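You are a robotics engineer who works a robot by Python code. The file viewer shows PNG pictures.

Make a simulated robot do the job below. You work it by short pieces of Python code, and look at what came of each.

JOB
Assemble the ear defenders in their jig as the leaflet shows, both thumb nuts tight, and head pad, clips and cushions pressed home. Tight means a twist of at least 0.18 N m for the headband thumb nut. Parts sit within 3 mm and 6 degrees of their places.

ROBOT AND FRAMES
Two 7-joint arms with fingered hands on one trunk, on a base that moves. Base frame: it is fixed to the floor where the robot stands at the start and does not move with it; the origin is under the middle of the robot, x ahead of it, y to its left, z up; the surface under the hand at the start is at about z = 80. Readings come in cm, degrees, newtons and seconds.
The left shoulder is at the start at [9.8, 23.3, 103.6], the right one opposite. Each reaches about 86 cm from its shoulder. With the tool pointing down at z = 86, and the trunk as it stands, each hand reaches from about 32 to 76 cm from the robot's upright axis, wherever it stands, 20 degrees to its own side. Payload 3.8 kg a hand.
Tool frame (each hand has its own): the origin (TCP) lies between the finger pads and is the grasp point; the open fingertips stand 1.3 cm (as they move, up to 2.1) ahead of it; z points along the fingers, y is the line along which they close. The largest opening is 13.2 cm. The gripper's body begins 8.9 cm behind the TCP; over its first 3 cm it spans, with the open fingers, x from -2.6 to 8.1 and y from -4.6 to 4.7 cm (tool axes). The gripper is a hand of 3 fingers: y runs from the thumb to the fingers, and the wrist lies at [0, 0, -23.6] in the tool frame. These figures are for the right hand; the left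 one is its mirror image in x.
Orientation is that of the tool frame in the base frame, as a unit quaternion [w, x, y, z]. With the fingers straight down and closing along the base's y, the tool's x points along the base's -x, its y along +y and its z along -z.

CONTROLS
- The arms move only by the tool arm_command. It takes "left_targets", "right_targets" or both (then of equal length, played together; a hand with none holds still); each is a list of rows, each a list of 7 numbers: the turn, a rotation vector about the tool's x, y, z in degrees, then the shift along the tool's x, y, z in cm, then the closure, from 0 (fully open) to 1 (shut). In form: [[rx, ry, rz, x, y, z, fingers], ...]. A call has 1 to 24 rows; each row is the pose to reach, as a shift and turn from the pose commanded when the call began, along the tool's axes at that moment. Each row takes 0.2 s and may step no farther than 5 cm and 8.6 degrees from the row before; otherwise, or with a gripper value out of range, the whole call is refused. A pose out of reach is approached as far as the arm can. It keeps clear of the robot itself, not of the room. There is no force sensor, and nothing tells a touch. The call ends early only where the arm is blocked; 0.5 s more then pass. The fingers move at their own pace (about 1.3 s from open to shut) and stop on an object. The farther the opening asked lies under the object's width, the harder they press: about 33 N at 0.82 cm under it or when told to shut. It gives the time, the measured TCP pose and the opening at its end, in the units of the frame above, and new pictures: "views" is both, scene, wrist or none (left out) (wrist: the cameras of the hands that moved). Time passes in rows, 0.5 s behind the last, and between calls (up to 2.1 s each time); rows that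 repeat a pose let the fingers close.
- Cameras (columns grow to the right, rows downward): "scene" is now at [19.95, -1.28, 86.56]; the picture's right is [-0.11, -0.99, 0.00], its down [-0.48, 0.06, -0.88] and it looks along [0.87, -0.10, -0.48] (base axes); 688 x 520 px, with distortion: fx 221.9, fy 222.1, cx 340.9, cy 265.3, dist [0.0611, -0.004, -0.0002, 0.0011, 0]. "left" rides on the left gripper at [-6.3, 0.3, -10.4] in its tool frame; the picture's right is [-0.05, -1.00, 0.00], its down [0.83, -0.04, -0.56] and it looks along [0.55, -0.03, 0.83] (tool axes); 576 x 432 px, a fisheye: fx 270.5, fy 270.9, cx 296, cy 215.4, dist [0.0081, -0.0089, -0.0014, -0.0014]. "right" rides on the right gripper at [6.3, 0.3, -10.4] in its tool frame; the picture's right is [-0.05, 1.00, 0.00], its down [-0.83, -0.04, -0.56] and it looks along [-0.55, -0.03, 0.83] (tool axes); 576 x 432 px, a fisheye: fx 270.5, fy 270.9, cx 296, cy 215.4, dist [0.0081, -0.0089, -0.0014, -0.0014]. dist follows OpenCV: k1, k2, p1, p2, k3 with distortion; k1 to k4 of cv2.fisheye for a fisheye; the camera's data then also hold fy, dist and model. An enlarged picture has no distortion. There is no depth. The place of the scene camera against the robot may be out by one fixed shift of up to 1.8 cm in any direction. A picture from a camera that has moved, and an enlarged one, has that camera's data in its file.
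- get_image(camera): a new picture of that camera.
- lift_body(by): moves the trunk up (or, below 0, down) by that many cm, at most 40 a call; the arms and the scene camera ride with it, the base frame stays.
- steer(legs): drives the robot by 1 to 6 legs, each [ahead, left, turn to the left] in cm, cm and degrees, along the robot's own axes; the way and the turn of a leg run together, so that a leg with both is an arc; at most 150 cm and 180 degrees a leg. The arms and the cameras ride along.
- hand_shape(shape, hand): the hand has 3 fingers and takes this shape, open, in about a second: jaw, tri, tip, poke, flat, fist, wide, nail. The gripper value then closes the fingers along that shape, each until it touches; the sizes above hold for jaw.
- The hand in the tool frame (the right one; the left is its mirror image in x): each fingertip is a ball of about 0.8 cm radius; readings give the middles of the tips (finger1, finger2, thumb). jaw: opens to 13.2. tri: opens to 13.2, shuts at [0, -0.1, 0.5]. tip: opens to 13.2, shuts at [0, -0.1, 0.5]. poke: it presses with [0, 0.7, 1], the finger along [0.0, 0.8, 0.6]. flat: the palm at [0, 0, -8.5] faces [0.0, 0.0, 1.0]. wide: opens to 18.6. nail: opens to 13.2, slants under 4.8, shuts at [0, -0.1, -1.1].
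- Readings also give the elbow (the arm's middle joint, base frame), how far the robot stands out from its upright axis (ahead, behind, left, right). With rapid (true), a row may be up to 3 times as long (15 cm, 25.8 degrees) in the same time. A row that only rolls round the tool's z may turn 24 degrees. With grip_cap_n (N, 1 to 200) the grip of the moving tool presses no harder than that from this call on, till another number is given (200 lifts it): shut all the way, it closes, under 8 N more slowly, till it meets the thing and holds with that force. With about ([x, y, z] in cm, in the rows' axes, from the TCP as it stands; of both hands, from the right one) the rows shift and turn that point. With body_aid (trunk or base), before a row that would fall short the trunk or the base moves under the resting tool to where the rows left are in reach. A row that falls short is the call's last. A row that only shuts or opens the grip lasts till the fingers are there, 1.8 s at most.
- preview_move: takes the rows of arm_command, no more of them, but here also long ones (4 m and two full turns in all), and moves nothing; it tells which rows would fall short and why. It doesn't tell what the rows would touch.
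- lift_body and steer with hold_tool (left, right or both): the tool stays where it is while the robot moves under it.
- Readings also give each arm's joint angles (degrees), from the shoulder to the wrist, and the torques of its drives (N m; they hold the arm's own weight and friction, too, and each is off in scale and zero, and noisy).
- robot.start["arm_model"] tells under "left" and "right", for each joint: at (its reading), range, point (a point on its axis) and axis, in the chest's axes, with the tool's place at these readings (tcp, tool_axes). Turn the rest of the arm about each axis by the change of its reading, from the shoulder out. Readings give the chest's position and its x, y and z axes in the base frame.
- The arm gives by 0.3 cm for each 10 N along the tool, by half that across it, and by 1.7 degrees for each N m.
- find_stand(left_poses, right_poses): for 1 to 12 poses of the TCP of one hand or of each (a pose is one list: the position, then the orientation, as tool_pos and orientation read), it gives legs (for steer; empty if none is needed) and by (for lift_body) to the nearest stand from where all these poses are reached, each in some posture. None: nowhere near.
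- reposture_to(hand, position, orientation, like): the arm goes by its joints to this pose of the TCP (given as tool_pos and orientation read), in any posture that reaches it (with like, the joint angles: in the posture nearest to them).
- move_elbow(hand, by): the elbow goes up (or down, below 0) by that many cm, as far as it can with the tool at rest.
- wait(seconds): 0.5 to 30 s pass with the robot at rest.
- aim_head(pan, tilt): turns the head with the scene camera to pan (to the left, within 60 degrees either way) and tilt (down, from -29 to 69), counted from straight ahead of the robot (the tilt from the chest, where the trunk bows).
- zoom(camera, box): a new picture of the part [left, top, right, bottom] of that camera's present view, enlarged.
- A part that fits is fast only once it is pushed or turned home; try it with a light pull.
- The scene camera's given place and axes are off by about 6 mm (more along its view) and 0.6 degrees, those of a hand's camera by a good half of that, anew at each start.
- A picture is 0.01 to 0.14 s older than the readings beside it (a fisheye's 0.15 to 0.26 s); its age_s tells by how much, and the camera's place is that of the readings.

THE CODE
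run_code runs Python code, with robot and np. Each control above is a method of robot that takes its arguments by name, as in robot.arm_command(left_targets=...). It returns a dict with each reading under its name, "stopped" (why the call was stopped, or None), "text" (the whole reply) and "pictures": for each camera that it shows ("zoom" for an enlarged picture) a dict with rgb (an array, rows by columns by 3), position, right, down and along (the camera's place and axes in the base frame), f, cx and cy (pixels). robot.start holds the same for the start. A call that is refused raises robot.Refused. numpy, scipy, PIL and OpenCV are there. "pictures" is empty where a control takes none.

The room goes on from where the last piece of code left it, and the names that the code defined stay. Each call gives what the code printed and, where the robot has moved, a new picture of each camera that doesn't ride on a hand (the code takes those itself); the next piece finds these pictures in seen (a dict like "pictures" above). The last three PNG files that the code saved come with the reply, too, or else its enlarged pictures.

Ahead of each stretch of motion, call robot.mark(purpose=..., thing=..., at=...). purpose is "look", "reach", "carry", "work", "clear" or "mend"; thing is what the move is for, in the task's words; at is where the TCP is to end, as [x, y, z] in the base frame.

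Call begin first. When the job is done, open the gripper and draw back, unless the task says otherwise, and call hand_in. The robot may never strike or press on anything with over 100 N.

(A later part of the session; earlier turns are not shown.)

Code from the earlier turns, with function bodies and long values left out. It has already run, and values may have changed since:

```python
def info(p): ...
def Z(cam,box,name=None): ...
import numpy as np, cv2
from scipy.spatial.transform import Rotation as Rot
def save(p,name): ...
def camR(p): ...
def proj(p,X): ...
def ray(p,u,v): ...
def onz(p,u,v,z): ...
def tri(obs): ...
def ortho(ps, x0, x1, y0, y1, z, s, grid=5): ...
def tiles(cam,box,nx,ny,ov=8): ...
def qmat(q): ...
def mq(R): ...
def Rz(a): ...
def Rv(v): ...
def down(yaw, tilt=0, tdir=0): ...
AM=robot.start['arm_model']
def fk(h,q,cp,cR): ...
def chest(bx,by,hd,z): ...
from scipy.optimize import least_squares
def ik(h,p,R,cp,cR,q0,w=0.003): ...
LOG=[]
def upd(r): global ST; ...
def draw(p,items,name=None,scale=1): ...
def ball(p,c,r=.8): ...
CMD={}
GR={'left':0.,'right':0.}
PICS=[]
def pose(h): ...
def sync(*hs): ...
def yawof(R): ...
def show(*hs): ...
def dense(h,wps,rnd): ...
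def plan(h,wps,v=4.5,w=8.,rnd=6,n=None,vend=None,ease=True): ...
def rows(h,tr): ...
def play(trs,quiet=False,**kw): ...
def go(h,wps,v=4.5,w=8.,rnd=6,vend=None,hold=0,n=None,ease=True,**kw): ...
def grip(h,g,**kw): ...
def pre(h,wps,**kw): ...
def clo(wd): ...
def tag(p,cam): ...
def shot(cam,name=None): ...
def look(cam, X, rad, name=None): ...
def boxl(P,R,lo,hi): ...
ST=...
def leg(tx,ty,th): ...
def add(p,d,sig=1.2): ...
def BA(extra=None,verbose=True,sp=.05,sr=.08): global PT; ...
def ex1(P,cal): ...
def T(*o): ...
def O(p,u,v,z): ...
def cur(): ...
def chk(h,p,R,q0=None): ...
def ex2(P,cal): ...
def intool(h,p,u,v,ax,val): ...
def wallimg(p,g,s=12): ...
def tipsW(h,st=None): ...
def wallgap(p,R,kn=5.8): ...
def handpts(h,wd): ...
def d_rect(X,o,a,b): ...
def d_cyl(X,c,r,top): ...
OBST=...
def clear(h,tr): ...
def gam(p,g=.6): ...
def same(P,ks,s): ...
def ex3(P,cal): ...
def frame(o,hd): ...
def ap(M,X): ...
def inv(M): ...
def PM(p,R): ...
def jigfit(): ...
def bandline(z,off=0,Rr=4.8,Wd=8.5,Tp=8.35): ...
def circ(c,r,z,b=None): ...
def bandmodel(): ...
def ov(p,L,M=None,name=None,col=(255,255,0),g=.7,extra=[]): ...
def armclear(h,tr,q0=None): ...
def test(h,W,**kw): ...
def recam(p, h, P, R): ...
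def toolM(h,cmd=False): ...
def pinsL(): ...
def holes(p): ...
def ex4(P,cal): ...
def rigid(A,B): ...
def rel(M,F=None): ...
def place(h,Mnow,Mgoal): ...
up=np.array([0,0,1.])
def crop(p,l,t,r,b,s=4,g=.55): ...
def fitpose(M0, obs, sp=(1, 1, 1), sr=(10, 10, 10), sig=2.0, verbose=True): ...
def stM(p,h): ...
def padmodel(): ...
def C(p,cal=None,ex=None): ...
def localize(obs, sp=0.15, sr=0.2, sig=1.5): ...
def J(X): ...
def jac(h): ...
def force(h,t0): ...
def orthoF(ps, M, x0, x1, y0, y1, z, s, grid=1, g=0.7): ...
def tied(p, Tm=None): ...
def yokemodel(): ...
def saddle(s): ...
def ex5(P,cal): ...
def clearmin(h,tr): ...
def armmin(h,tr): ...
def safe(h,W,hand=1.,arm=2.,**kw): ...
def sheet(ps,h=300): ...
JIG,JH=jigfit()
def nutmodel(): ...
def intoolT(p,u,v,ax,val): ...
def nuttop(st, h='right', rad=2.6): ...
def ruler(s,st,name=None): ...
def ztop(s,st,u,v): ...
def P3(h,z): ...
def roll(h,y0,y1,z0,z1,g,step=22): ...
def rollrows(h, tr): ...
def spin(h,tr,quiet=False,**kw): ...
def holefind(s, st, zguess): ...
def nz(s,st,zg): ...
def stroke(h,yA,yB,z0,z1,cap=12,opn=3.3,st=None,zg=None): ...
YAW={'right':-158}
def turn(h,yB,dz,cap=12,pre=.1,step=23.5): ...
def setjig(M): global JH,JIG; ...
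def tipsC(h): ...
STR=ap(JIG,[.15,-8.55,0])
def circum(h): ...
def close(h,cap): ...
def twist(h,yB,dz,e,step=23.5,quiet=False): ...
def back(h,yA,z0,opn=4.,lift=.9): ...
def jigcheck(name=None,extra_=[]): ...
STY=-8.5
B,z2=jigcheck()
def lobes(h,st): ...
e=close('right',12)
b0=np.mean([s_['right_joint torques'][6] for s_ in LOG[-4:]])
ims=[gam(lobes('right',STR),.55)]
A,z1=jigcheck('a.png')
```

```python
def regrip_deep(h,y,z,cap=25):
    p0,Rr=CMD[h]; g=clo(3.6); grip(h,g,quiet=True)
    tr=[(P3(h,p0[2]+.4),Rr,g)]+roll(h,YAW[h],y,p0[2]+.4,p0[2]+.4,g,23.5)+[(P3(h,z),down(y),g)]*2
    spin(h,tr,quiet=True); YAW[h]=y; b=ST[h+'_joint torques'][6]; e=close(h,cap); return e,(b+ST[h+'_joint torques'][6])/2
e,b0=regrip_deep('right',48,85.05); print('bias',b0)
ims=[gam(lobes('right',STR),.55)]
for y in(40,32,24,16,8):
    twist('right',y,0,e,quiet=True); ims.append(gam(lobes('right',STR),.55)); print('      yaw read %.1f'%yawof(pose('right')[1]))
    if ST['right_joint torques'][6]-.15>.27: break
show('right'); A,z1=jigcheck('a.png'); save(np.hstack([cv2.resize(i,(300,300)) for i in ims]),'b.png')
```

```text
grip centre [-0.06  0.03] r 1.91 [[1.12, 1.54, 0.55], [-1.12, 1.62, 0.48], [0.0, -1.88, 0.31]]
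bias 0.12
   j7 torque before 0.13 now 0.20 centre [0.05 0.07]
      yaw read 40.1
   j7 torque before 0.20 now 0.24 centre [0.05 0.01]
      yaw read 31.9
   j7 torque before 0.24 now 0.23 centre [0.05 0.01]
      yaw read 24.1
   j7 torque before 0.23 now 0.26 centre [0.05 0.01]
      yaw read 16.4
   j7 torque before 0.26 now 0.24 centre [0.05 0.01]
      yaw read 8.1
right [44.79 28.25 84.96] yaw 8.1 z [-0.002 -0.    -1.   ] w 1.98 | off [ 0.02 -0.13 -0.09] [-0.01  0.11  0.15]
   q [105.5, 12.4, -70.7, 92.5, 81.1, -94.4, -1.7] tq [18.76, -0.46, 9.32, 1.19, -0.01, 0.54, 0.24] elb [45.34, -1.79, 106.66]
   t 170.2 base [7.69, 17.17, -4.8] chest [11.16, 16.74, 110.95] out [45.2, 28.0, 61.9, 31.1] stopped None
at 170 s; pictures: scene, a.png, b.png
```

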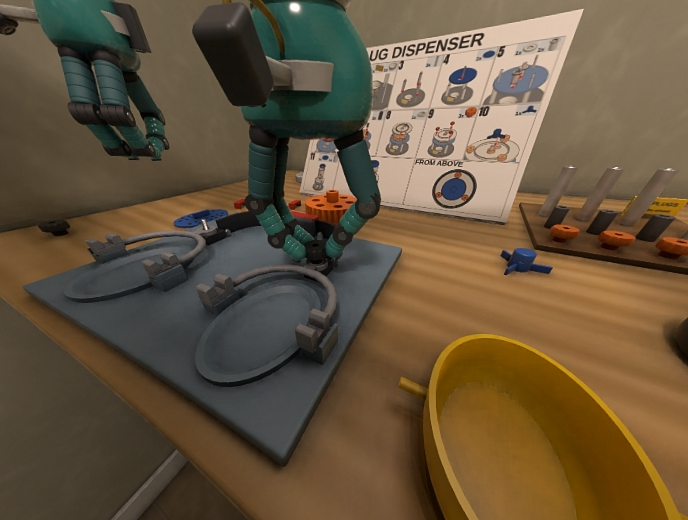

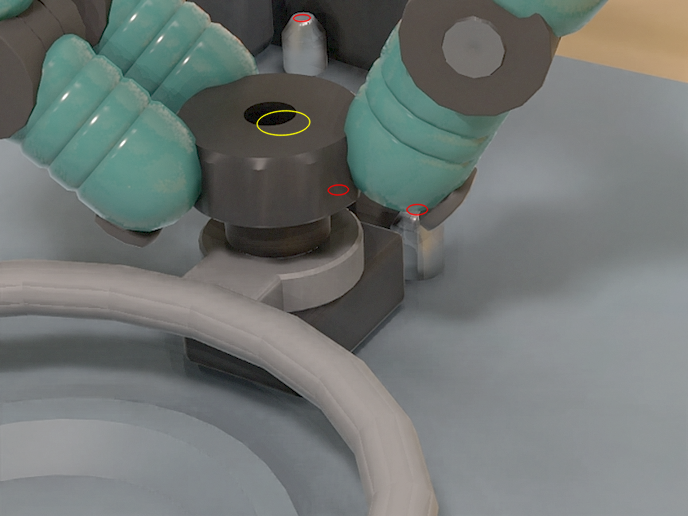

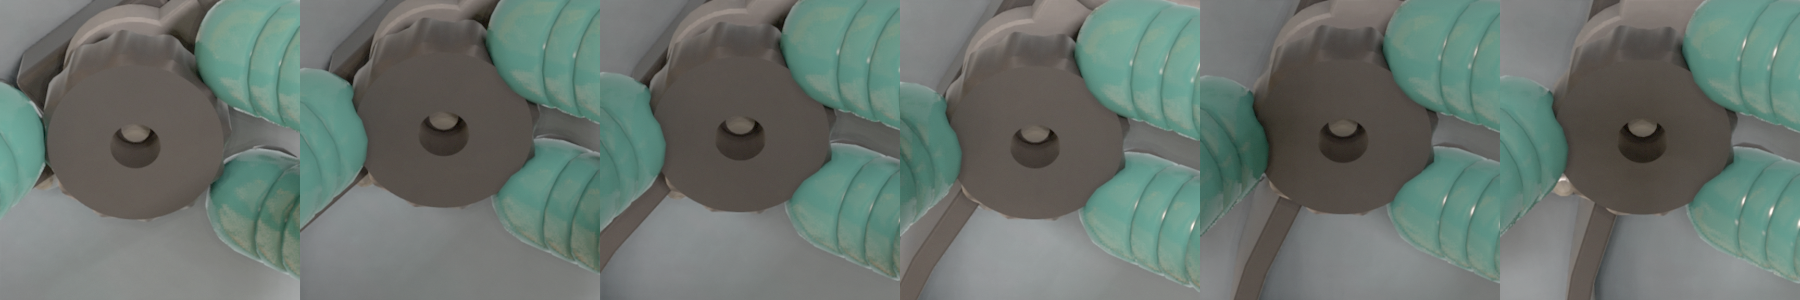

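```python
ims=[]
for y in(-8,-24):
    twist('right',y,0,e,quiet=True); ims.append(gam(lobes('right',STR),.55)); print('      yaw read %.1f'%yawof(pose('right')[1]))
    if ST['right_joint torques'][6]-.14>.3: break
show('right'); A,z1=jigcheck('a.png'); save(np.hstack([cv2.resize(i,(400,400)) for i in ims]),'b.png')
print([ (s_['t'],s_['right_joint torques'][6]) for s_ in LOG[-14:]])
```

```text
j7 torque before 0.24 now 0.29 centre [0.05 0.01]
      yaw read -7.6
   j7 torque before 0.29 now 0.23 centre [-0.22 -0.02]
      yaw read -23.7
right [44.64 28.4  84.92] yaw -23.7 z [-0.004  0.001 -1.   ] w 1.93 | off [-0.12 -0.02 -0.13] [0.05 0.22 0.35]
   q [103.8, 11.6, -68.9, 92.5, 79.4, -96.4, 29.9] tq [18.82, 0.45, 8.94, 1.14, -0.55, 0.2, 0.23] elb [45.4, -1.36, 105.87]
   t 171.4 base [7.69, 17.18, -4.7] chest [11.14, 16.78, 110.95] out [45.2, 28.0, 61.9, 31.1] stopped None
[(156.9, 0.17), (160.5, 0.16), (162.2, 0.15), (163.5, 0.27), (164.6, 0.09), (165.8, 0.11), (167.3, 0.13), (168.0, 0.2), (168.7, 0.24), (169.2, 0.23), (169.7, 0.26), (170.2, 0.24), (170.7, 0.29), (171.4, 0.23)]
at 171 s; pictures: scene, a.png, b.png
```

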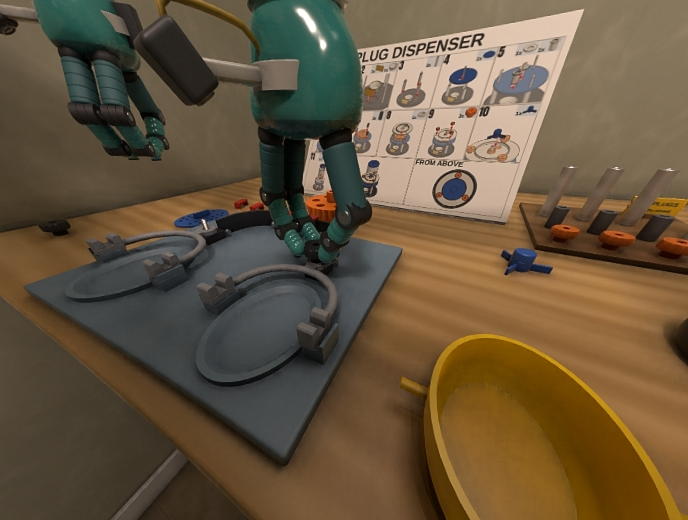

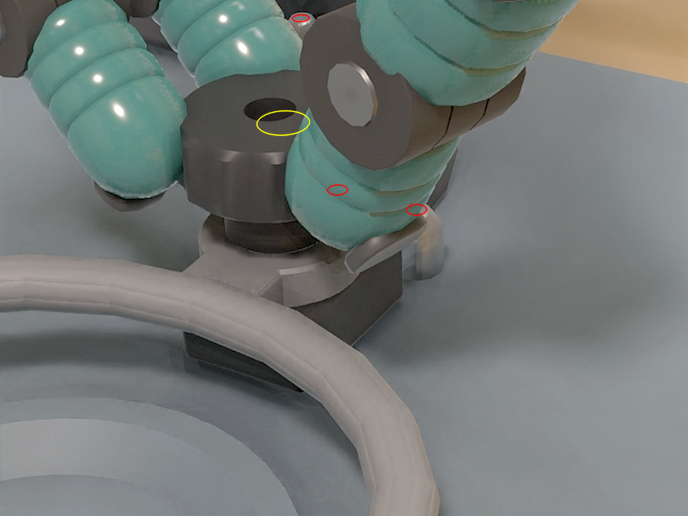

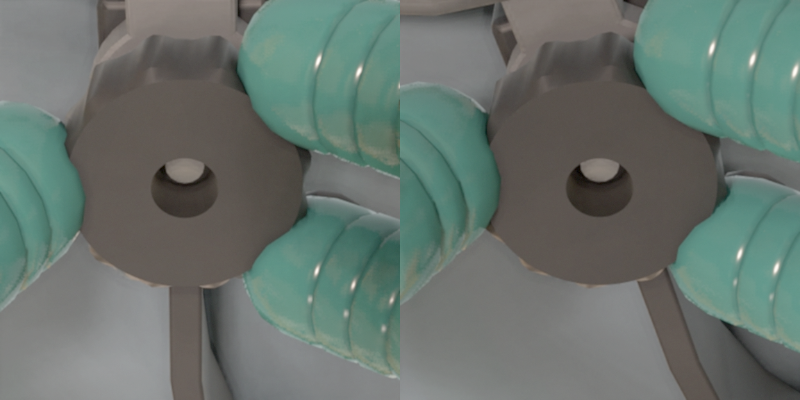

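```python
def lobephase(p,st,h):
    # angle of the 12 lobes about the nut's axis, in the base frame (mod 30), from the outline of its top
    return None
e,b0=regrip_deep('right',50,85.0,cap=40); print('bias',b0)
ims=[gam(lobes('right',STR),.55)]; sims=[jigcheck()[0]]
for y in(38,26,14,2,-10):
    twist('right',y,0.01,e,quiet=True); ims.append(gam(lobes('right',STR),.55)); print('      yaw read %.1f'%yawof(pose('right')[1]))
    if ST['right_joint torques'][6]-.13>.27: break
show('right'); sims.append(jigcheck()[0]); save(np.hstack(sims),'a.png'); save(np.hstack([cv2.resize(i,(300,300)) for i in ims]),'b.png')
```

```text
grip centre [-0.01  0.12] r 1.81 [[1.18, 1.49, 0.5], [-1.24, 1.46, 0.45], [-0.01, -1.69, 0.32]]
bias 0.12
   j7 torque before 0.11 now 0.28 centre [-0.02  0.11]
      yaw read 38.4
   j7 torque before 0.28 now 0.38 centre [-0.17  0.05]
      yaw read 26.6
   j7 torque before 0.38 now 0.31 centre [-0.17  0.05]
      yaw read 14.9
   j7 torque before 0.31 now 0.34 centre [-0.17  0.05]
      yaw read 2.6
   j7 torque before 0.34 now 0.39 centre [-0.34  0.13]
      yaw read -9.5
right [44.62 28.17 84.74] yaw -9.5 z [-0.004  0.004 -1.   ] w 1.64 | off [-0.08 -0.22 -0.21] [0.25 0.21 0.48]
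   q [104.6, 12.3, -70.1, 92.9, 80.4, -94.9, 15.9] tq [19.25, 0.86, 8.95, 0.41, -0.72, 0.2, 0.39] elb [45.16, -1.74, 106.29]
   t 178.7 base [7.69, 17.17, -4.7] chest [11.12, 16.77, 111.0] out [45.2, 28.0, 61.9, 31.1] stopped None
at 179 s; pictures: scene, a.png, b.png
```

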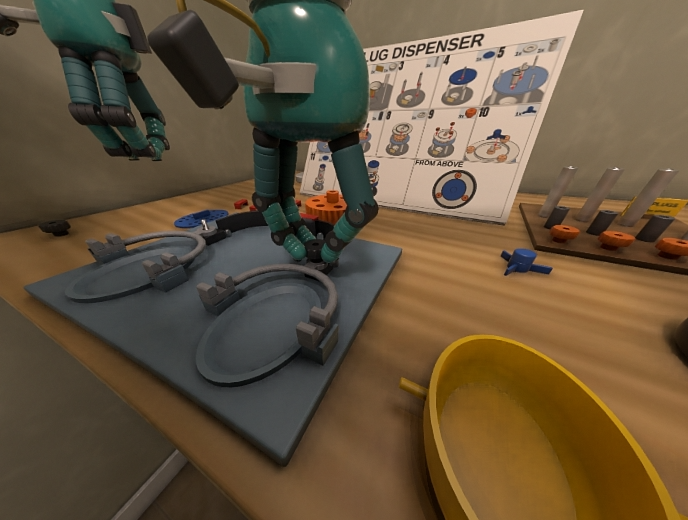

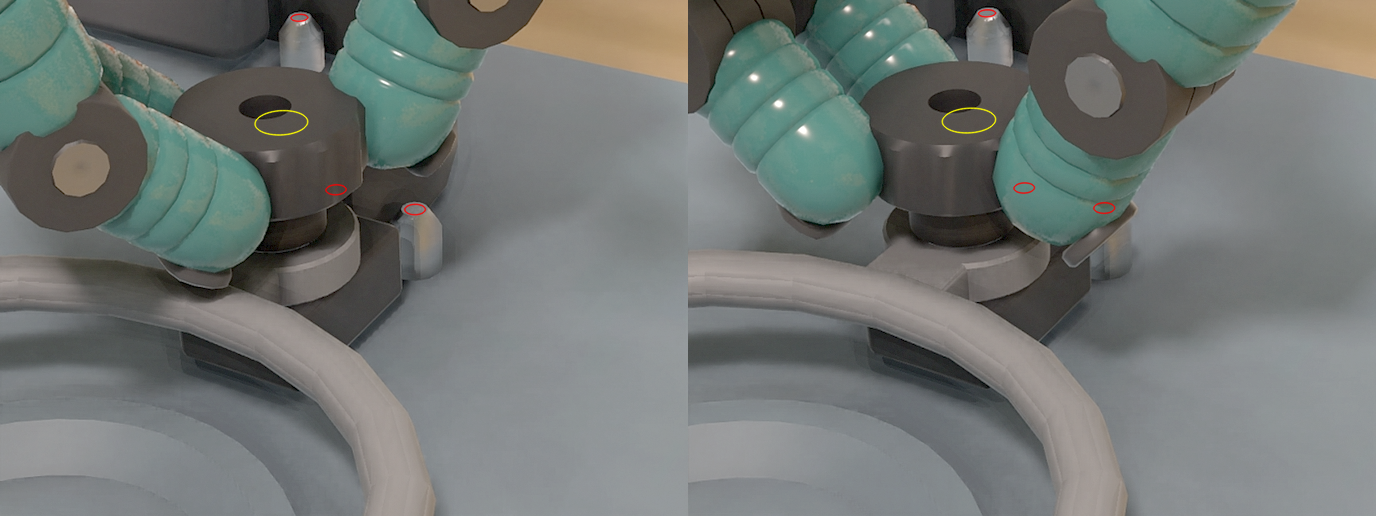

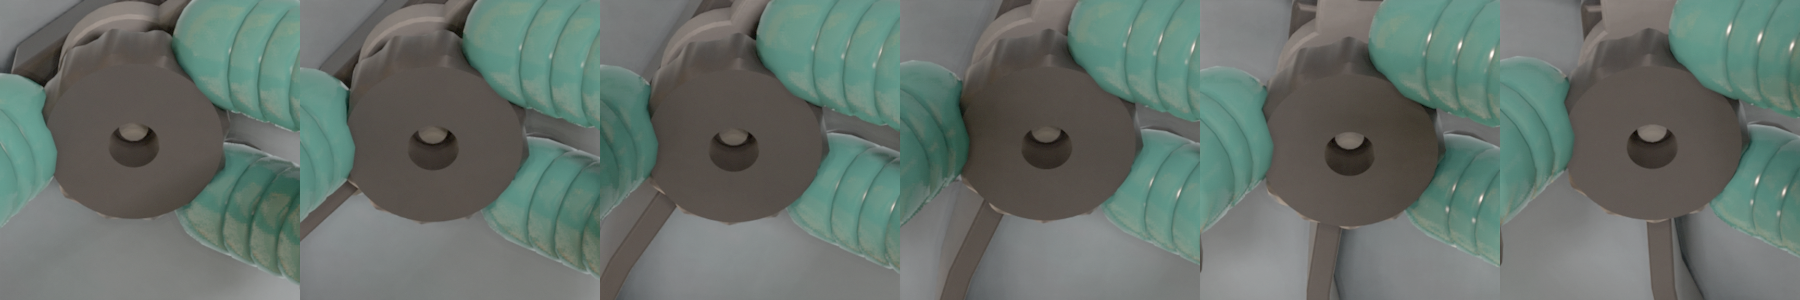

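```python
zs=[p for p in PICS if p['cam']=='right' and 'model' not in p and p['st']['t']>166]
print([(p['st']['t'],round(yawof(qmat(p['st']['right_orientation'])))) for p in zs])
def nutview(p,z=3.58,s=90):
    im=np.asarray(p['rgb']).astype(float).mean(2); 
    M=frame([STR[0],STR[1],JIG[2,3]],JH); return orthoF(p,M,-1.9,2.1,-1.9,1.9,z,s,grid=0,g=.5)
V=[nutview(p) for p in zs[-8:]]; save(np.vstack([np.hstack(V[:4]),np.hstack(V[4:])]),'a.png')
```

```text
[(167.3, 48), (168.0, 40), (168.7, 32), (169.2, 24), (169.7, 16), (170.2, 8), (170.7, -8), (171.4, -24), (175.6, 50), (176.3, 38), (176.9, 27), (177.4, 15), (178.0, 3), (178.7, -10)]
at 179 s; pictures: a.png
```

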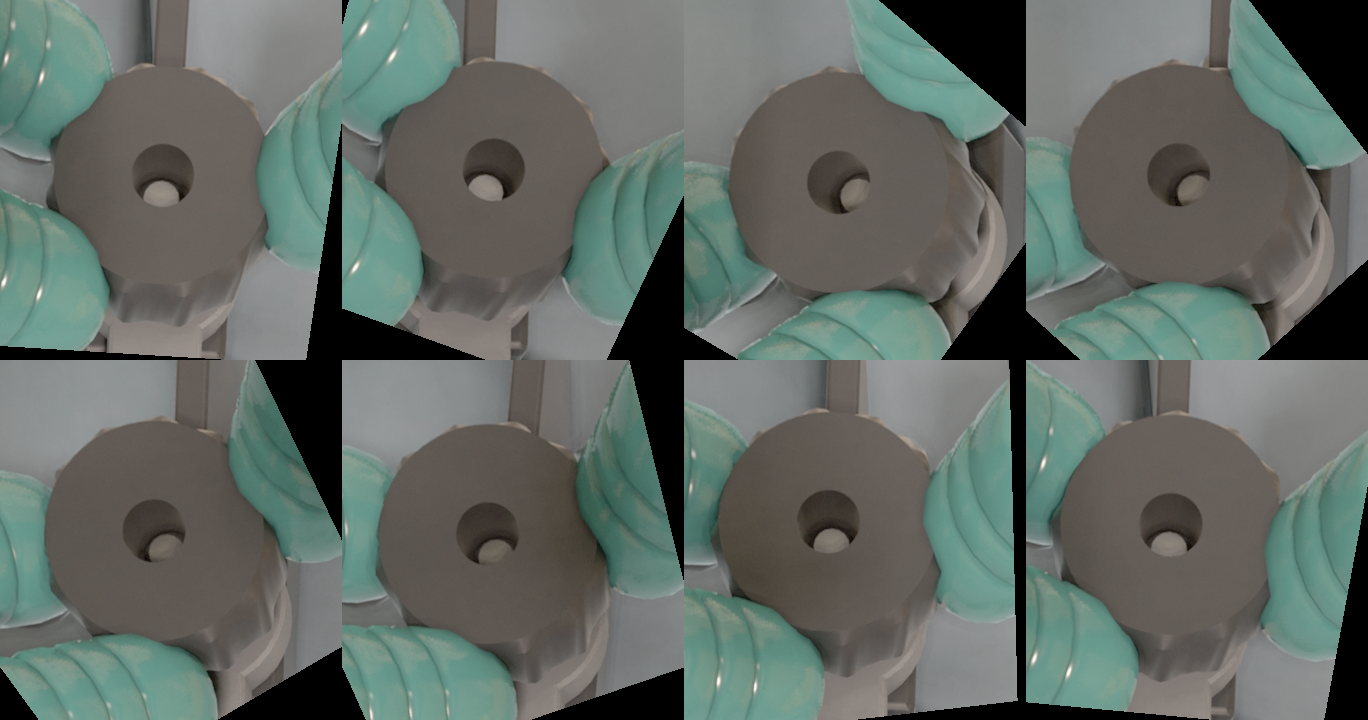

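```python
twist('right',-26,0.0,circum('right')[0]*.5,quiet=True,step=8); show('right')
A,z1=jigcheck('a.png')
```

```text
j7 torque before 0.39 now 0.43 centre [-0.35  0.12]
right [44.59 28.41 84.87] yaw -25.7 z [ 0.  0. -1.] w 1.65 | off [-0.11 -0.03 -0.08] [0.   0.   0.35]
   q [103.7, 11.7, -69.1, 92.8, 79.4, -96.1, 31.9] tq [19.07, 1.77, 8.99, 0.59, -0.68, 0.26, 0.43] elb [44.99, -1.18, 105.72]
   t 179.5 base [7.69, 17.17, -4.7] chest [11.12, 16.77, 111.0] out [45.2, 28.0, 61.9, 31.1] stopped None
at 179 s; pictures: scene, a.png
```

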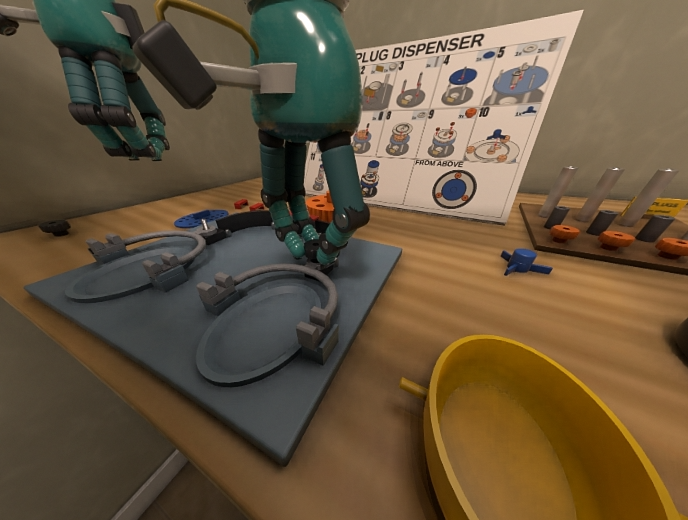

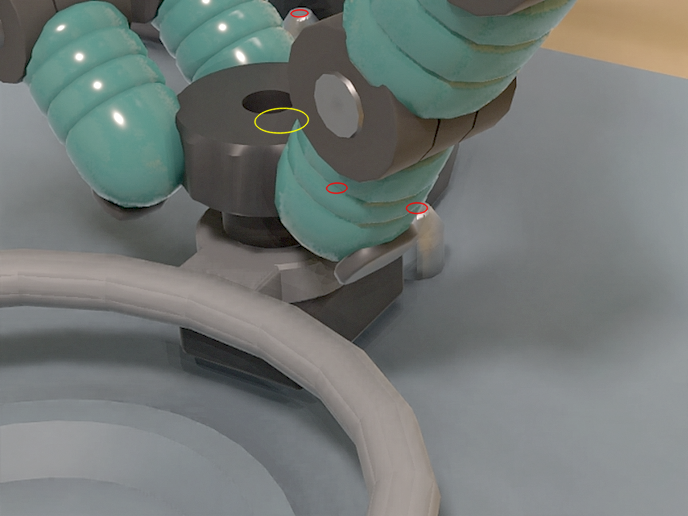

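```python
p0,Rr=CMD['right']
play({'right':[(p0-up*.15,Rr,1.),(p0-up*.15,Rr,clo(4))]},quiet=True)
robot.mark(purpose='clear',thing='thumb nut',at=[44,2,94])
play({'right':[(p0-up*.15,Rr,clo(4))]},quiet=True) if ST['right_gripper_width']<3 else None
tr=safe('right',[(p0+up*4,Rr),([45,18,93],down(20)),([44,2,94],down(70))],rnd=3)
play({'right':tr})
s=look('scene',ap(JIG,[-2,0,1.5]),12); ov(s,[],name='a.png',extra=[(l,(255,0,0)) for l in pinsL()]+[(ap(JIG,l),(255,255,0)) for l in bandmodel()[:3]])
def ikz(h,p,R,q0,ez):
    rg=np.array(AM[h]['range'])
    def f(q):
        P,RR,pts=fk(h,q,*cur()); return np.r_[P-p,Rot.from_matrix(RR.T@R).as_rotvec()*30,(pts[3][2]-ez)*.3]
    s_=least_squares(f,np.clip(q0,rg[:,0]+.1,rg[:,1]-.1),bounds=(rg[:,0],rg[:,1])); pts=fk(h,s_.x,*cur())[2]
    print(ez,s_.x.round(0),'err %.2f'%np.linalg.norm(s_.fun[:6]),'elb',pts[3].round(0),'wall %.1f'%(OBST['lwall'](pts[3:4])[0]-7))
for p in([50,54,90],[46,62,88],[43,68.3,82]):
    for ez in(102,120,128,132): ikz('left',np.array(p,float),down(175),np.array(ST['left_joint angles']),ez)
```

```text
14 rows; clear {}
arm {} ikerr 0.00 q end [  94.   57.  -49.  129.   96. -105.  -73.] q6/7 range [-105.  -73.] [-98.  33.] elb [ 40. -26. 110.]
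right [43.96  1.92 93.78] yaw 69.8 z [ 0.001  0.006 -1.   ] w 3.93 | off [-0.04 -0.08 -0.22] [ 0.32 -0.06 -0.2 ]
   q [99.8, 61.6, -57.1, 129.1, 98.6, -98.1, -73.9] tq [16.76, 1.6, 6.93, -1.15, 0.09, -0.05, 0.15] elb [39.1, -27.27, 112.62]
   t 184.0 base [7.69, 17.17, -4.7] chest [11.2, 16.79, 110.7] out [45.2, 28.0, 61.9, 48.4] stopped None
102 [ 32.  75.  10. 119. -95. 114. 126.] err 0.00 elb [ 28.  70. 102.] wall 1.3
120 [ 99. 109. -82. 122. -79.  77. 124.] err 0.00 elb [ 26.  70. 120.] wall 1.5
128 [ 160.  105. -147.  119.  -80.   73.  124.] err 0.74 elb [ 27.  69. 122.] wall 2.3
132 [  6. 140.  -8. 117. -51.  48. 108.] err 0.00 elb [ 27.  61. 132.] wall 10.2
102 [ 170.  138. -144.  120.  -97.   97.  108.] err 0.92 elb [ 17.  71. 108.] wall 1.4
120 [ 111.  122. -102.  121.  -81.   73.  109.] err 0.00 elb [ 19.  71. 120.] wall 1.4
128 [ 37. 129. -41. 119. -64.  54. 102.] err 0.00 elb [ 21.  67. 128.] wall 5.2
132 [ 18. 138. -32. 118. -50.  43.  93.] err 0.00 elb [ 24.  63. 132.] wall 9.0
102 [ 168.  147. -145.  112. -106.   95.   94.] err 0.14 elb [ 13.  70. 104.] wall 2.9
120 [ 105.  124. -112.  115.  -83.   60.   97.] err 0.00 elb [ 17.  71. 120.] wall 1.6
128 [ 23. 130. -47. 114. -57.  38.  87.] err 0.00 elb [ 23.  66. 128.] wall 5.4
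132 [ -9. 147. -36. 112.  -8.  25.  48.] err 0.04 elb [ 31.  59. 131.] wall 11.9
at 184 s; pictures: scene, a.png
```

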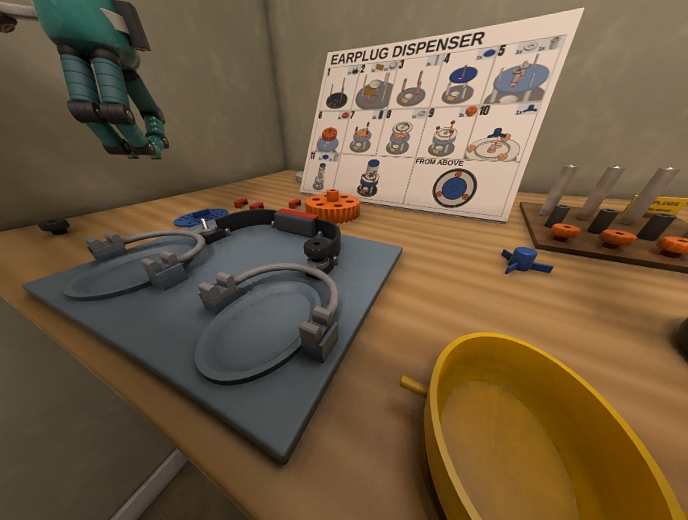

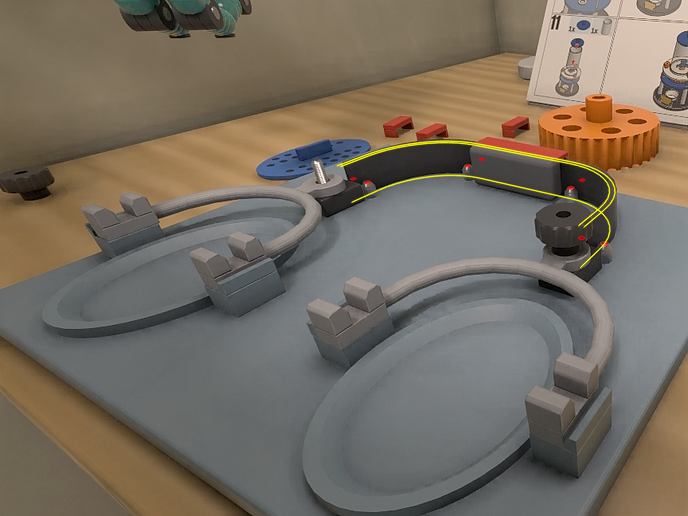

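```python
robot.mark(purpose='reach',thing='thumb nut',at=[43,68.3,82])
upd(robot.steer(legs=[leg(4.2,12,-5)])); 
upd(robot.hand_shape(shape='jaw',hand='left')); GR['left']=0.; sync(); show()
N1L=look('left',[43,68.3,81],4); N1S=look('scene',[43,68.3,81],3.5)
jp=look('scene',ap(JIG,[0,0,1.5]),11)
save(np.hstack([gam(N1L)[:516],gam(N1S)]),'a.png'); ov(jp,[],name='b.png',extra=[(l,(255,0,0)) for l in pinsL()])
```

```text
left [46.94 48.59 89.89] yaw 124.6 z [-0.001 -0.002 -1.   ] w 13.14 | off [0. 0. 0.] [0. 0. 0.]
   q [89.8, 109.0, -72.2, 121.4, -78.5, 76.5, 73.9] tq [5.73, 6.1, 7.15, -1.32, -0.04, 0.05, -0.13] elb [22.39, 64.72, 119.91]
right [40.5  -3.42 93.8 ] yaw 69.8 z [-0.003  0.    -1.   ] w 3.93 | off [0. 0. 0.] [0. 0. 0.]
   q [99.8, 61.4, -57.2, 128.9, 98.6, -98.2, -74.0] tq [16.57, 2.0, 7.42, -0.72, 0.12, 0.03, 0.18] elb [35.71, -32.63, 112.75]
   t 186.4 base [4.88, 12.04, -4.7] chest [7.65, 11.64, 110.77] out [46.1, 28.0, 61.9, 48.3] stopped None
at 186 s; pictures: scene, a.png, b.png
```

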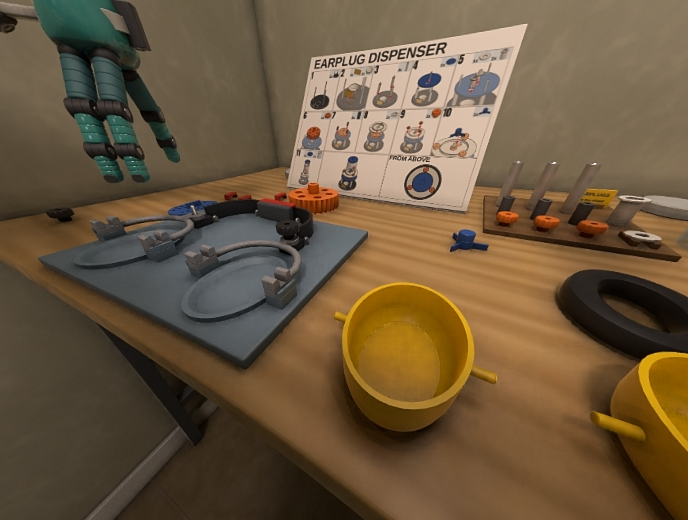

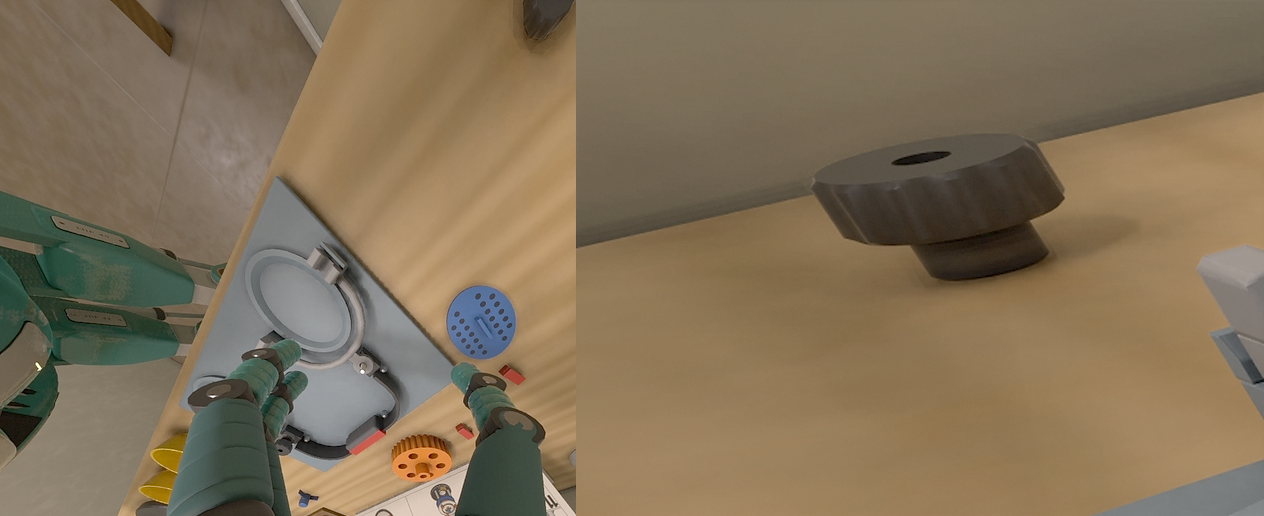

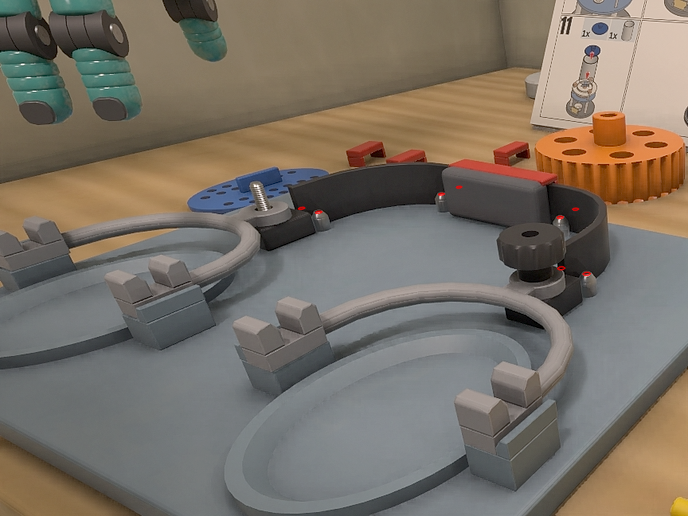

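```python
import inspect, types
s=shot('scene','s.png'); l=shot('left','l.png')
print(l.keys()); print(proj(C(l),[43.02,68.27,81.7]))
z=look('scene',ap(JIG,[0,8.5,2.3]),3.4)
STL=ap(JIG,[0.05,8.49,3.1]); print(STL)
ov(z,[],name='z.png',g=.55,extra=[(l_,(255,0,0)) for l_ in pinsL()]+[(circ(STL,.3,JIG[2,3]+3.1),(255,255,0))])
```

```text
dict_keys(['position', 'right', 'down', 'along', 'f', 'cx', 'cy', 'fy', 'dist', 'model', 'age_s', 'rgb', 'cam', 'st'])
[421.01692207 -79.57555625]
[46.62407286 45.1144834  84.08849246]
at 186 s; pictures: s.png, l.png, z.png
```

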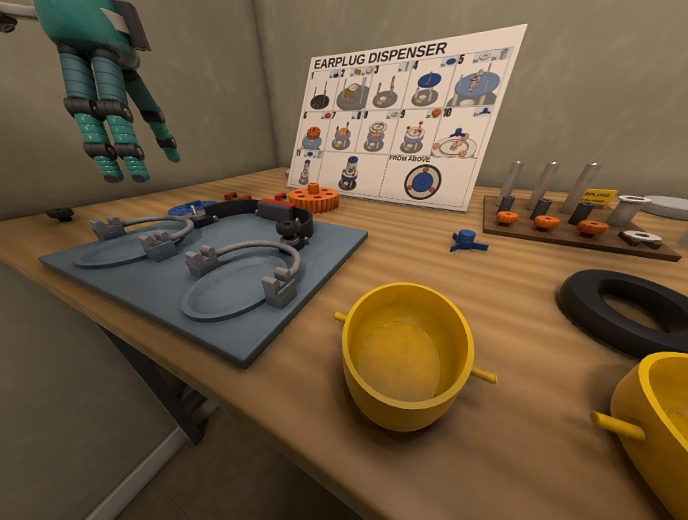

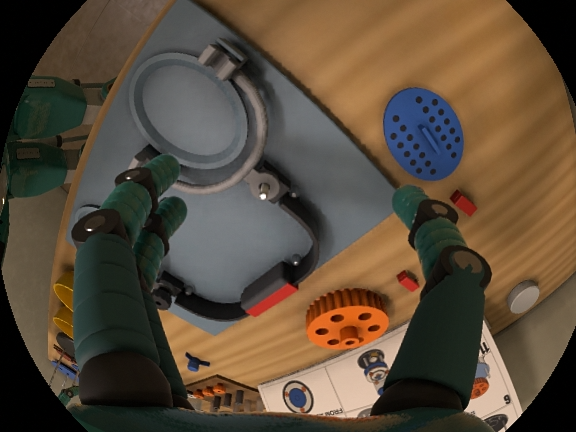

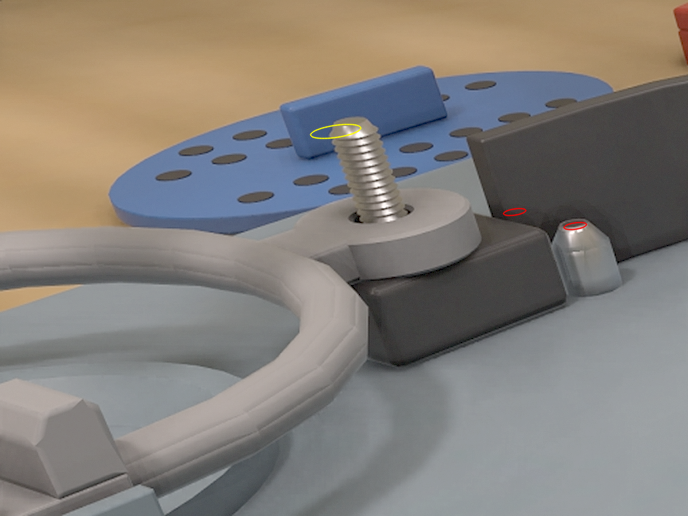

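```python
zl=look('left',ap(JIG,[1.5,8.5,2]),4.2)
ov(zl,[],name='zl.png',g=.6,extra=[(l_,(255,0,0)) for l_ in pinsL()]+[(circ(STL,.3,JIG[2,3]+3.1),(255,255,0))])
zl2=look('left',ap(JIG,[-2,3,1]),13)
ov(zl2,[],name='zl2.png',g=.6,extra=[(l_,(255,0,0)) for l_ in pinsL()]+[(circ(STL,.3,JIG[2,3]+3.1),(255,255,0))])
zs=z
```

```text
at 186 s; pictures: zl.png, zl2.png
```

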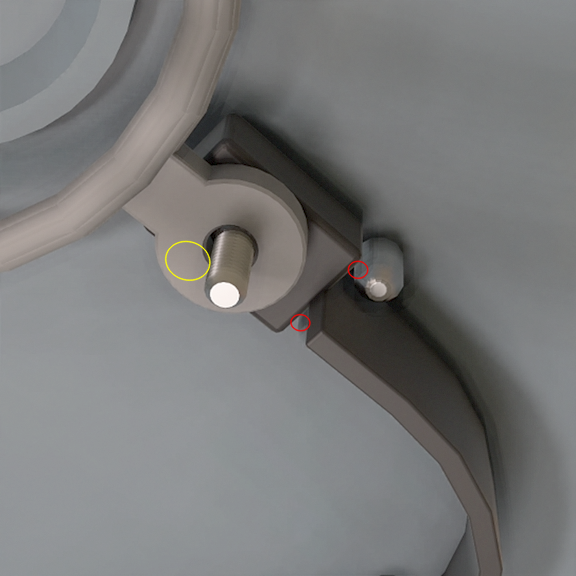

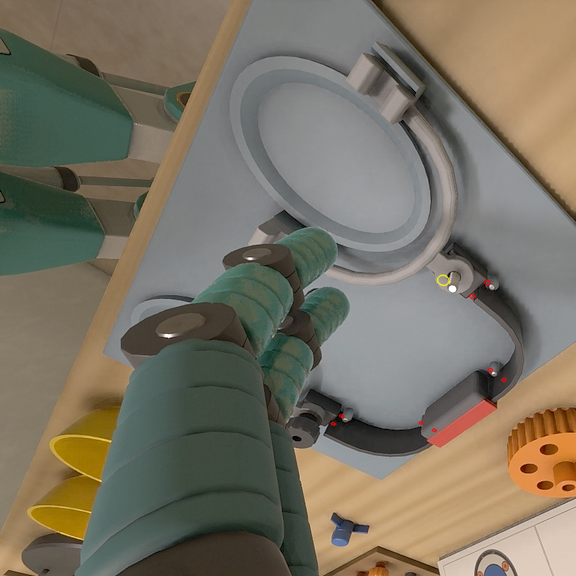

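```python
za=look('left',PT['tLn'],1.5,'a.png'); zb=look('left',PT['pRi'],1.8,'b.png'); zc=look('left',PT['cFL'],2,'c.png')
```

```text
at 186 s; pictures: a.png, b.png, c.png
```

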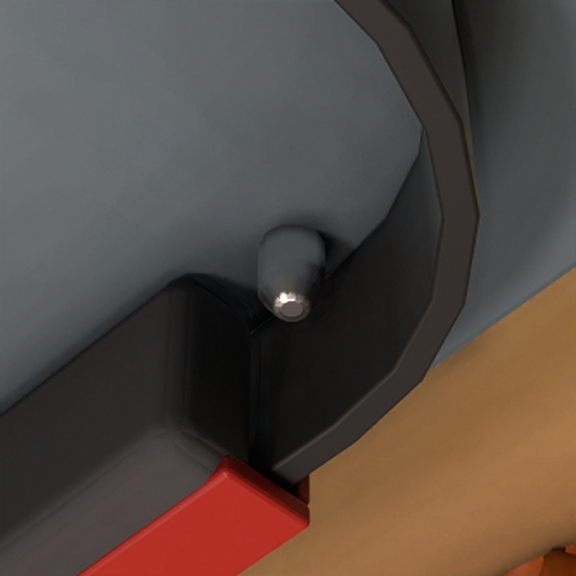

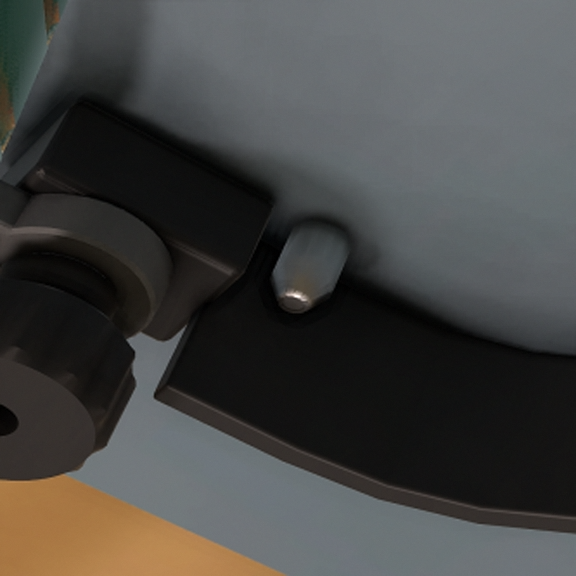

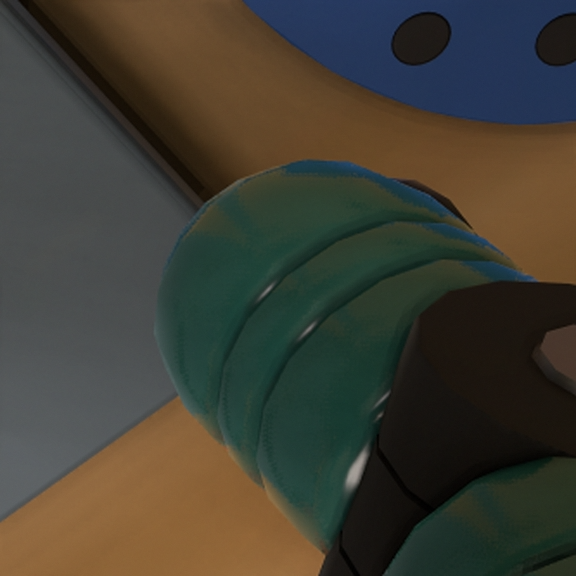

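```python
localize([(zl,'pLo',(377,289)),(za,'tLn',(291,309)),(zb,'pRi',(293,302))],sp=.3,sr=.5,sig=2)
localize([(zs,'pLi',(574,223))],sp=.05,sr=.1)
X,e=T((zl,224,294),(zs,351,121)); print(X,e,ap(inv(JIG),X).round(2))
print(ap(inv(JIG),O(zl,224,294,JIG[2,3]+3.1)),ap(inv(JIG),O(zl,377,289,JIG[2,3]+1.03)))
print('right stud',ap(inv(JIG),np.r_[STR[:2],84]))
```

```text
loc ('left', 186.4) [-0.25 -0.02 -0.15  0.14  0.33 -0.19] res [0.3 0.3 0.1]
loc ('scene', 186.4) [-0.   -0.   -0.01 -0.03  0.02 -0.  ] res [0.1]
[46.89 45.11 84.11] [0.0, 0.0] [0.31 8.52 3.12]
[0.32690805 8.49755997 3.10150887] [2.57638999 9.15182853 1.03151765]
right stud [ 0.14998531 -8.54998991  3.01156513]
at 186 s; pictures: none, as the robot has not moved
```

```python
STL=np.array([46.89,45.11,84.1])
z=look('scene',[43.02,68.27,81],3.5)
ov(z,nutmodel(),PM(np.array([43.02,68.27,80.0]),np.eye(3)),'z.png',g=.5)
N1=np.array([43.02,68.27,81.85])
for y in (150,160,172,180,190,200):
    R=down(y); chk('left',N1,R); print(y,clearmin('left',[(N1,R,clo(4))]))
for y in (200,180,160,140,120,100):
    R=down(y); print(y,end=' '); chk('left',STL+up*1.5,R)
print(robot.start['arm_model']['left'])
```

```text
ik [ 79. 118. -90. 100. -70.  56.  60.] err 0.00 elb [ 18.  65. 121.] sh-wr 44.5
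150 2.1099190782172528
ik [ 79. 118. -90. 100. -70.  56.  70.] err 0.00 elb [ 18.  65. 121.] sh-wr 44.5
160 1.9863853133542708
ik [ 78. 118. -90. 100. -70.  56.  82.] err 0.00 elb [ 18.  65. 121.] sh-wr 44.5
172 2.0778910749674666
ik [ 78. 118. -90. 100. -70.  56.  90.] err 0.00 elb [ 18.  65. 121.] sh-wr 44.5
180 1.9915977638810554
ik [ 78. 118. -89. 100. -70.  56. 100.] err 0.00 elb [ 18.  65. 121.] sh-wr 44.5
190 2.0280591633949268
ik [ 77. 118. -89. 100. -70.  56. 110.] err 0.00 elb [ 18.  65. 121.] sh-wr 44.5
200 2.244924485331557
200 ik [ 88. 102. -75. 124. -85.  73. 158.] err 0.00 elb [ 26.  64. 118.] sh-wr 34.4
180 ik [ 88. 102. -75. 124. -85.  73. 138.] err 0.00 elb [ 26.  64. 118.] sh-wr 34.4
160 ik [ 87. 102. -74. 124. -85.  73. 118.] err 0.00 elb [ 26.  64. 118.] sh-wr 34.4
140 ik [ 87. 102. -74. 124. -85.  73.  98.] err 0.00 elb [ 26.  64. 118.] sh-wr 34.4
120 ik [ 87. 102. -74. 124. -85.  73.  78.] err 0.00 elb [ 26.  64. 118.] sh-wr 34.4
100 ik [ 87. 102. -74. 124. -85.  73.  58.] err 0.00 elb [ 26.  64. 118.] sh-wr 34.4
{'at': [136.66, 84.11, -62.63, 106.49, -58.82, 115.16, -27.56], 'range': [[-66.0, 170.0], [-23.0, 147.0], [-147.0, 147.0], [2.0, 144.0], [-164.0, 164.0], [-115.0, 115.0], [-172.0, 172.0]], 'point': [[2.0, 17.39, 0.0], [3.4, 23.25, 3.37], [6.0, 30.94, 8.63], [12.74, 47.09, 23.18], [15.04, 41.2, 30.89], [17.89, 24.96, 42.63], [20.71, 24.96, 37.91]], 'axis': [[0.0, -0.9553, -0.2955], [-0.7273, -0.2028, 0.6557], [-0.269, -0.7946, -0.5442], [0.9361, -0.0829, -0.3417], [-0.1407, 0.8022, -0.5802], [0.7604, 0.4629, 0.4556], [-0.514, 0.0002, 0.8578]], 'slides': [False, False, False, False, False, False, False], 'tcp': [30.03, 24.96, 22.36], 'tool_axes': [[-0.8578, -0.0002, -0.514], [-0.0001, 1.0, -0.0003], [0.514, -0.0002, -0.8578]]}
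at 186 s; pictures: z.png
```

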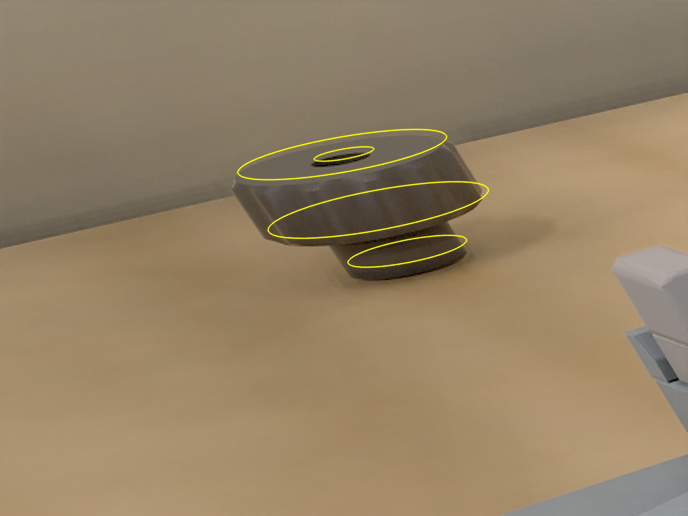

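```python
h='left'; R=down(200); g4=clo(4)
PN=N1+R@np.array([0,.2*0,0])
W=[(np.array([44,63.5,88.5]),down(180),clo(5)),(N1+up*3.2,R,g4)]
tr=safe(h,W); print(len(tr))
robot.mark(purpose='reach',thing='thumb nut',at=[43.0,68.3,81.9])
go(h,W,hold=2)
l=look('left',N1,5); s=look('scene',N1+up*1.5,5)
ov(l,nutmodel(),PM(np.array([43.02,68.27,80.03]),np.eye(3)),'l.png',g=.6)
ov(s,nutmodel(),PM(np.array([43.02,68.27,80.03]),np.eye(3)),'s.png',g=.6,extra=[(ball(s,t),(0,255,255)) for t in tipsC(h)])
print(ST['left_fingertips'])
```

```text
10 rows; clear {'lwall': (2.2, 9, [1.1, -5.9, -5.0])}
arm {'lwall': (4.6, 9, 5)} ikerr 0.00 q end [ 80. 121. -87. 101. -69.  61. 109.] q6/7 range [61. 77.] [ 75. 109.] elb [ 16.  65. 122.]
10
left [43.   68.31 84.95] yaw -160.2 z [ 0.004  0.001 -1.   ] w 4.04 | off [-0.02  0.04 -0.1 ] [ 0.04 -0.23 -0.19]
   q [75.2, 121.1, -83.3, 100.7, -68.2, 60.1, 108.6] tq [3.31, 10.04, 6.9, -2.2, -0.21, 0.0, -0.15] elb [16.46, 65.31, 122.49]
   t 189.1 base [4.88, 12.04, -4.7] chest [7.66, 11.64, 110.77] out [44.0, 28.0, 66.2, 48.3] stopped None
[[-1.2, 2.76, 0.65], [1.21, 2.73, 0.56], [0.03, -2.93, 0.39]]
at 189 s; pictures: scene, l.png, s.png
```

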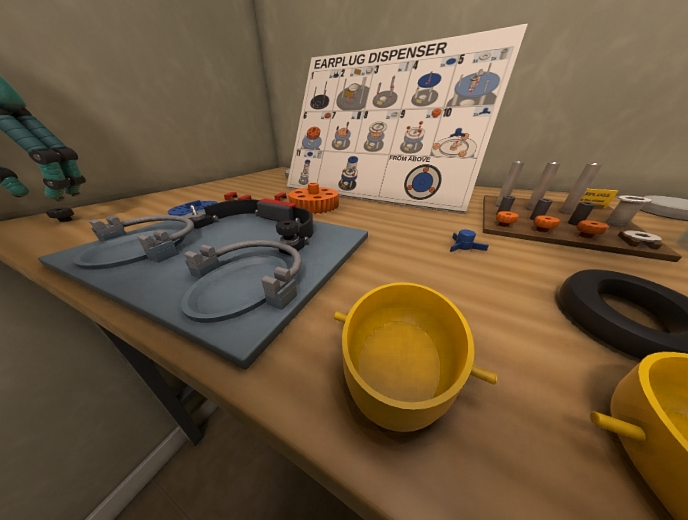

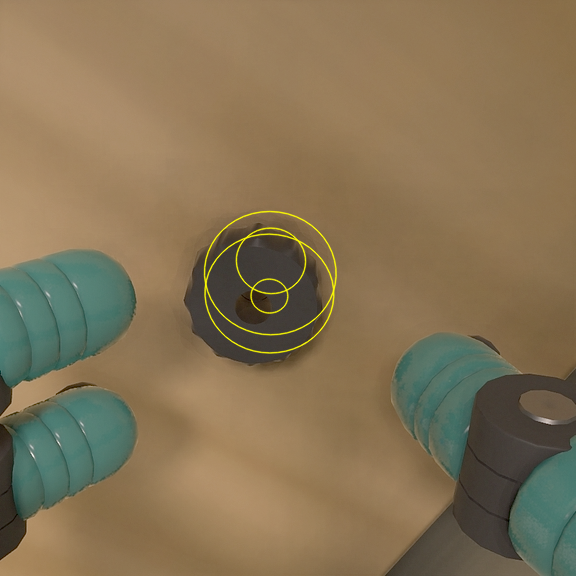

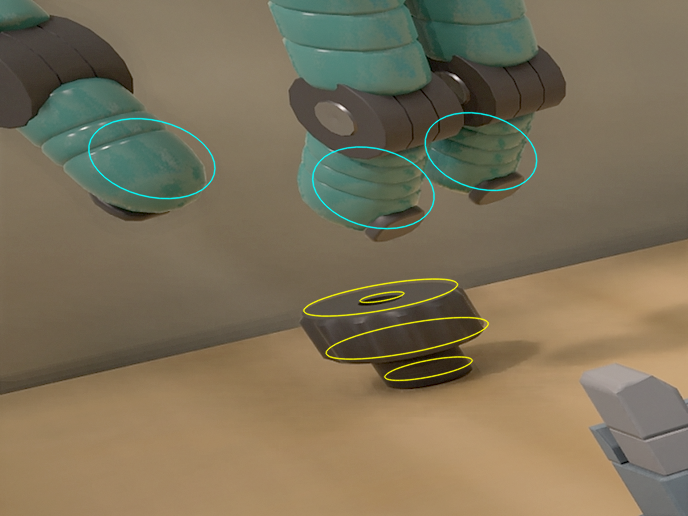

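```python
for zt in (3.0,3.2,3.4): print(zt,intoolT(l,252,306,2,zt).round(2))
print(T((l,252,306),(s,379,300)), T((tied(l)|{'fixed':True},252,306),(s,379,300)) if False else '')
c=tied(l); print(tri([(c,252,306),(C(s),379,300)]))
print(ap(toolM('left',True),intoolT(l,252,306,2,3.2)))
```

```text
3.0 [0.07 0.22 3.  ]
3.2 [0.16 0.23 3.2 ]
3.4 [0.26 0.23 3.4 ]
(array([43.09, 68.08, 81.74]), [0.21, 0.21]) 
(array([43.10261885, 68.16703752, 81.71301462]), [0.19, 0.19])
[43.24842967 68.11356617 81.85      ]
at 189 s; pictures: none, as the robot has not moved
```

```python
h='left'; p0,R=CMD[h]; p1=p0+R@np.array([.13,.05,3.0])
go(h,[(p1,R,g4)],v=2.0,hold=1)
e=close(h,15); show(h)
l=look('left',p1,4); s=look('scene',p1,4)
save(gam(l,.6),'l.png'); ov(s,[],None,'s.png',g=.6,extra=[(ball(s,t),(0,255,255)) for t in tipsC(h)])
```

```text
left [42.89 68.37 82.01] yaw -160.2 z [ 0.004  0.001 -1.   ] w 4.05 | off [-0.27  0.1  -0.04] [ 0.04 -0.23 -0.19]
   q [72.9, 118.2, -85.2, 99.9, -69.0, 55.5, 109.0] tq [2.88, 10.07, 6.41, -2.59, -0.12, -0.02, -0.1] elb [17.91, 65.51, 121.53]
   t 190.2 base [4.88, 12.04, -4.7] chest [7.66, 11.64, 110.77] out [44.0, 28.0, 66.2, 48.3] stopped None
   grip centre [0.04 0.28] r 1.87 [[-1.16, 1.71, 0.48], [1.22, 1.73, 0.54], [0.01, -1.59, 0.29]]
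left [42.88 68.37 82.06] yaw -160.2 z [ 0.004  0.001 -1.   ] w 1.94 | off [-0.28  0.1   0.01] [ 0.04 -0.23 -0.19]
   q [72.9, 118.3, -85.1, 99.9, -69.0, 55.6, 109.0] tq [3.08, 10.23, 6.43, -2.57, -0.08, 0.01, -0.14] elb [17.91, 65.51, 121.53]
   t 191.9 base [4.88, 12.04, -4.7] chest [7.66, 11.64, 110.77] out [44.0, 28.0, 65.5, 48.3] stopped None
at 192 s; pictures: scene, l.png, s.png
```

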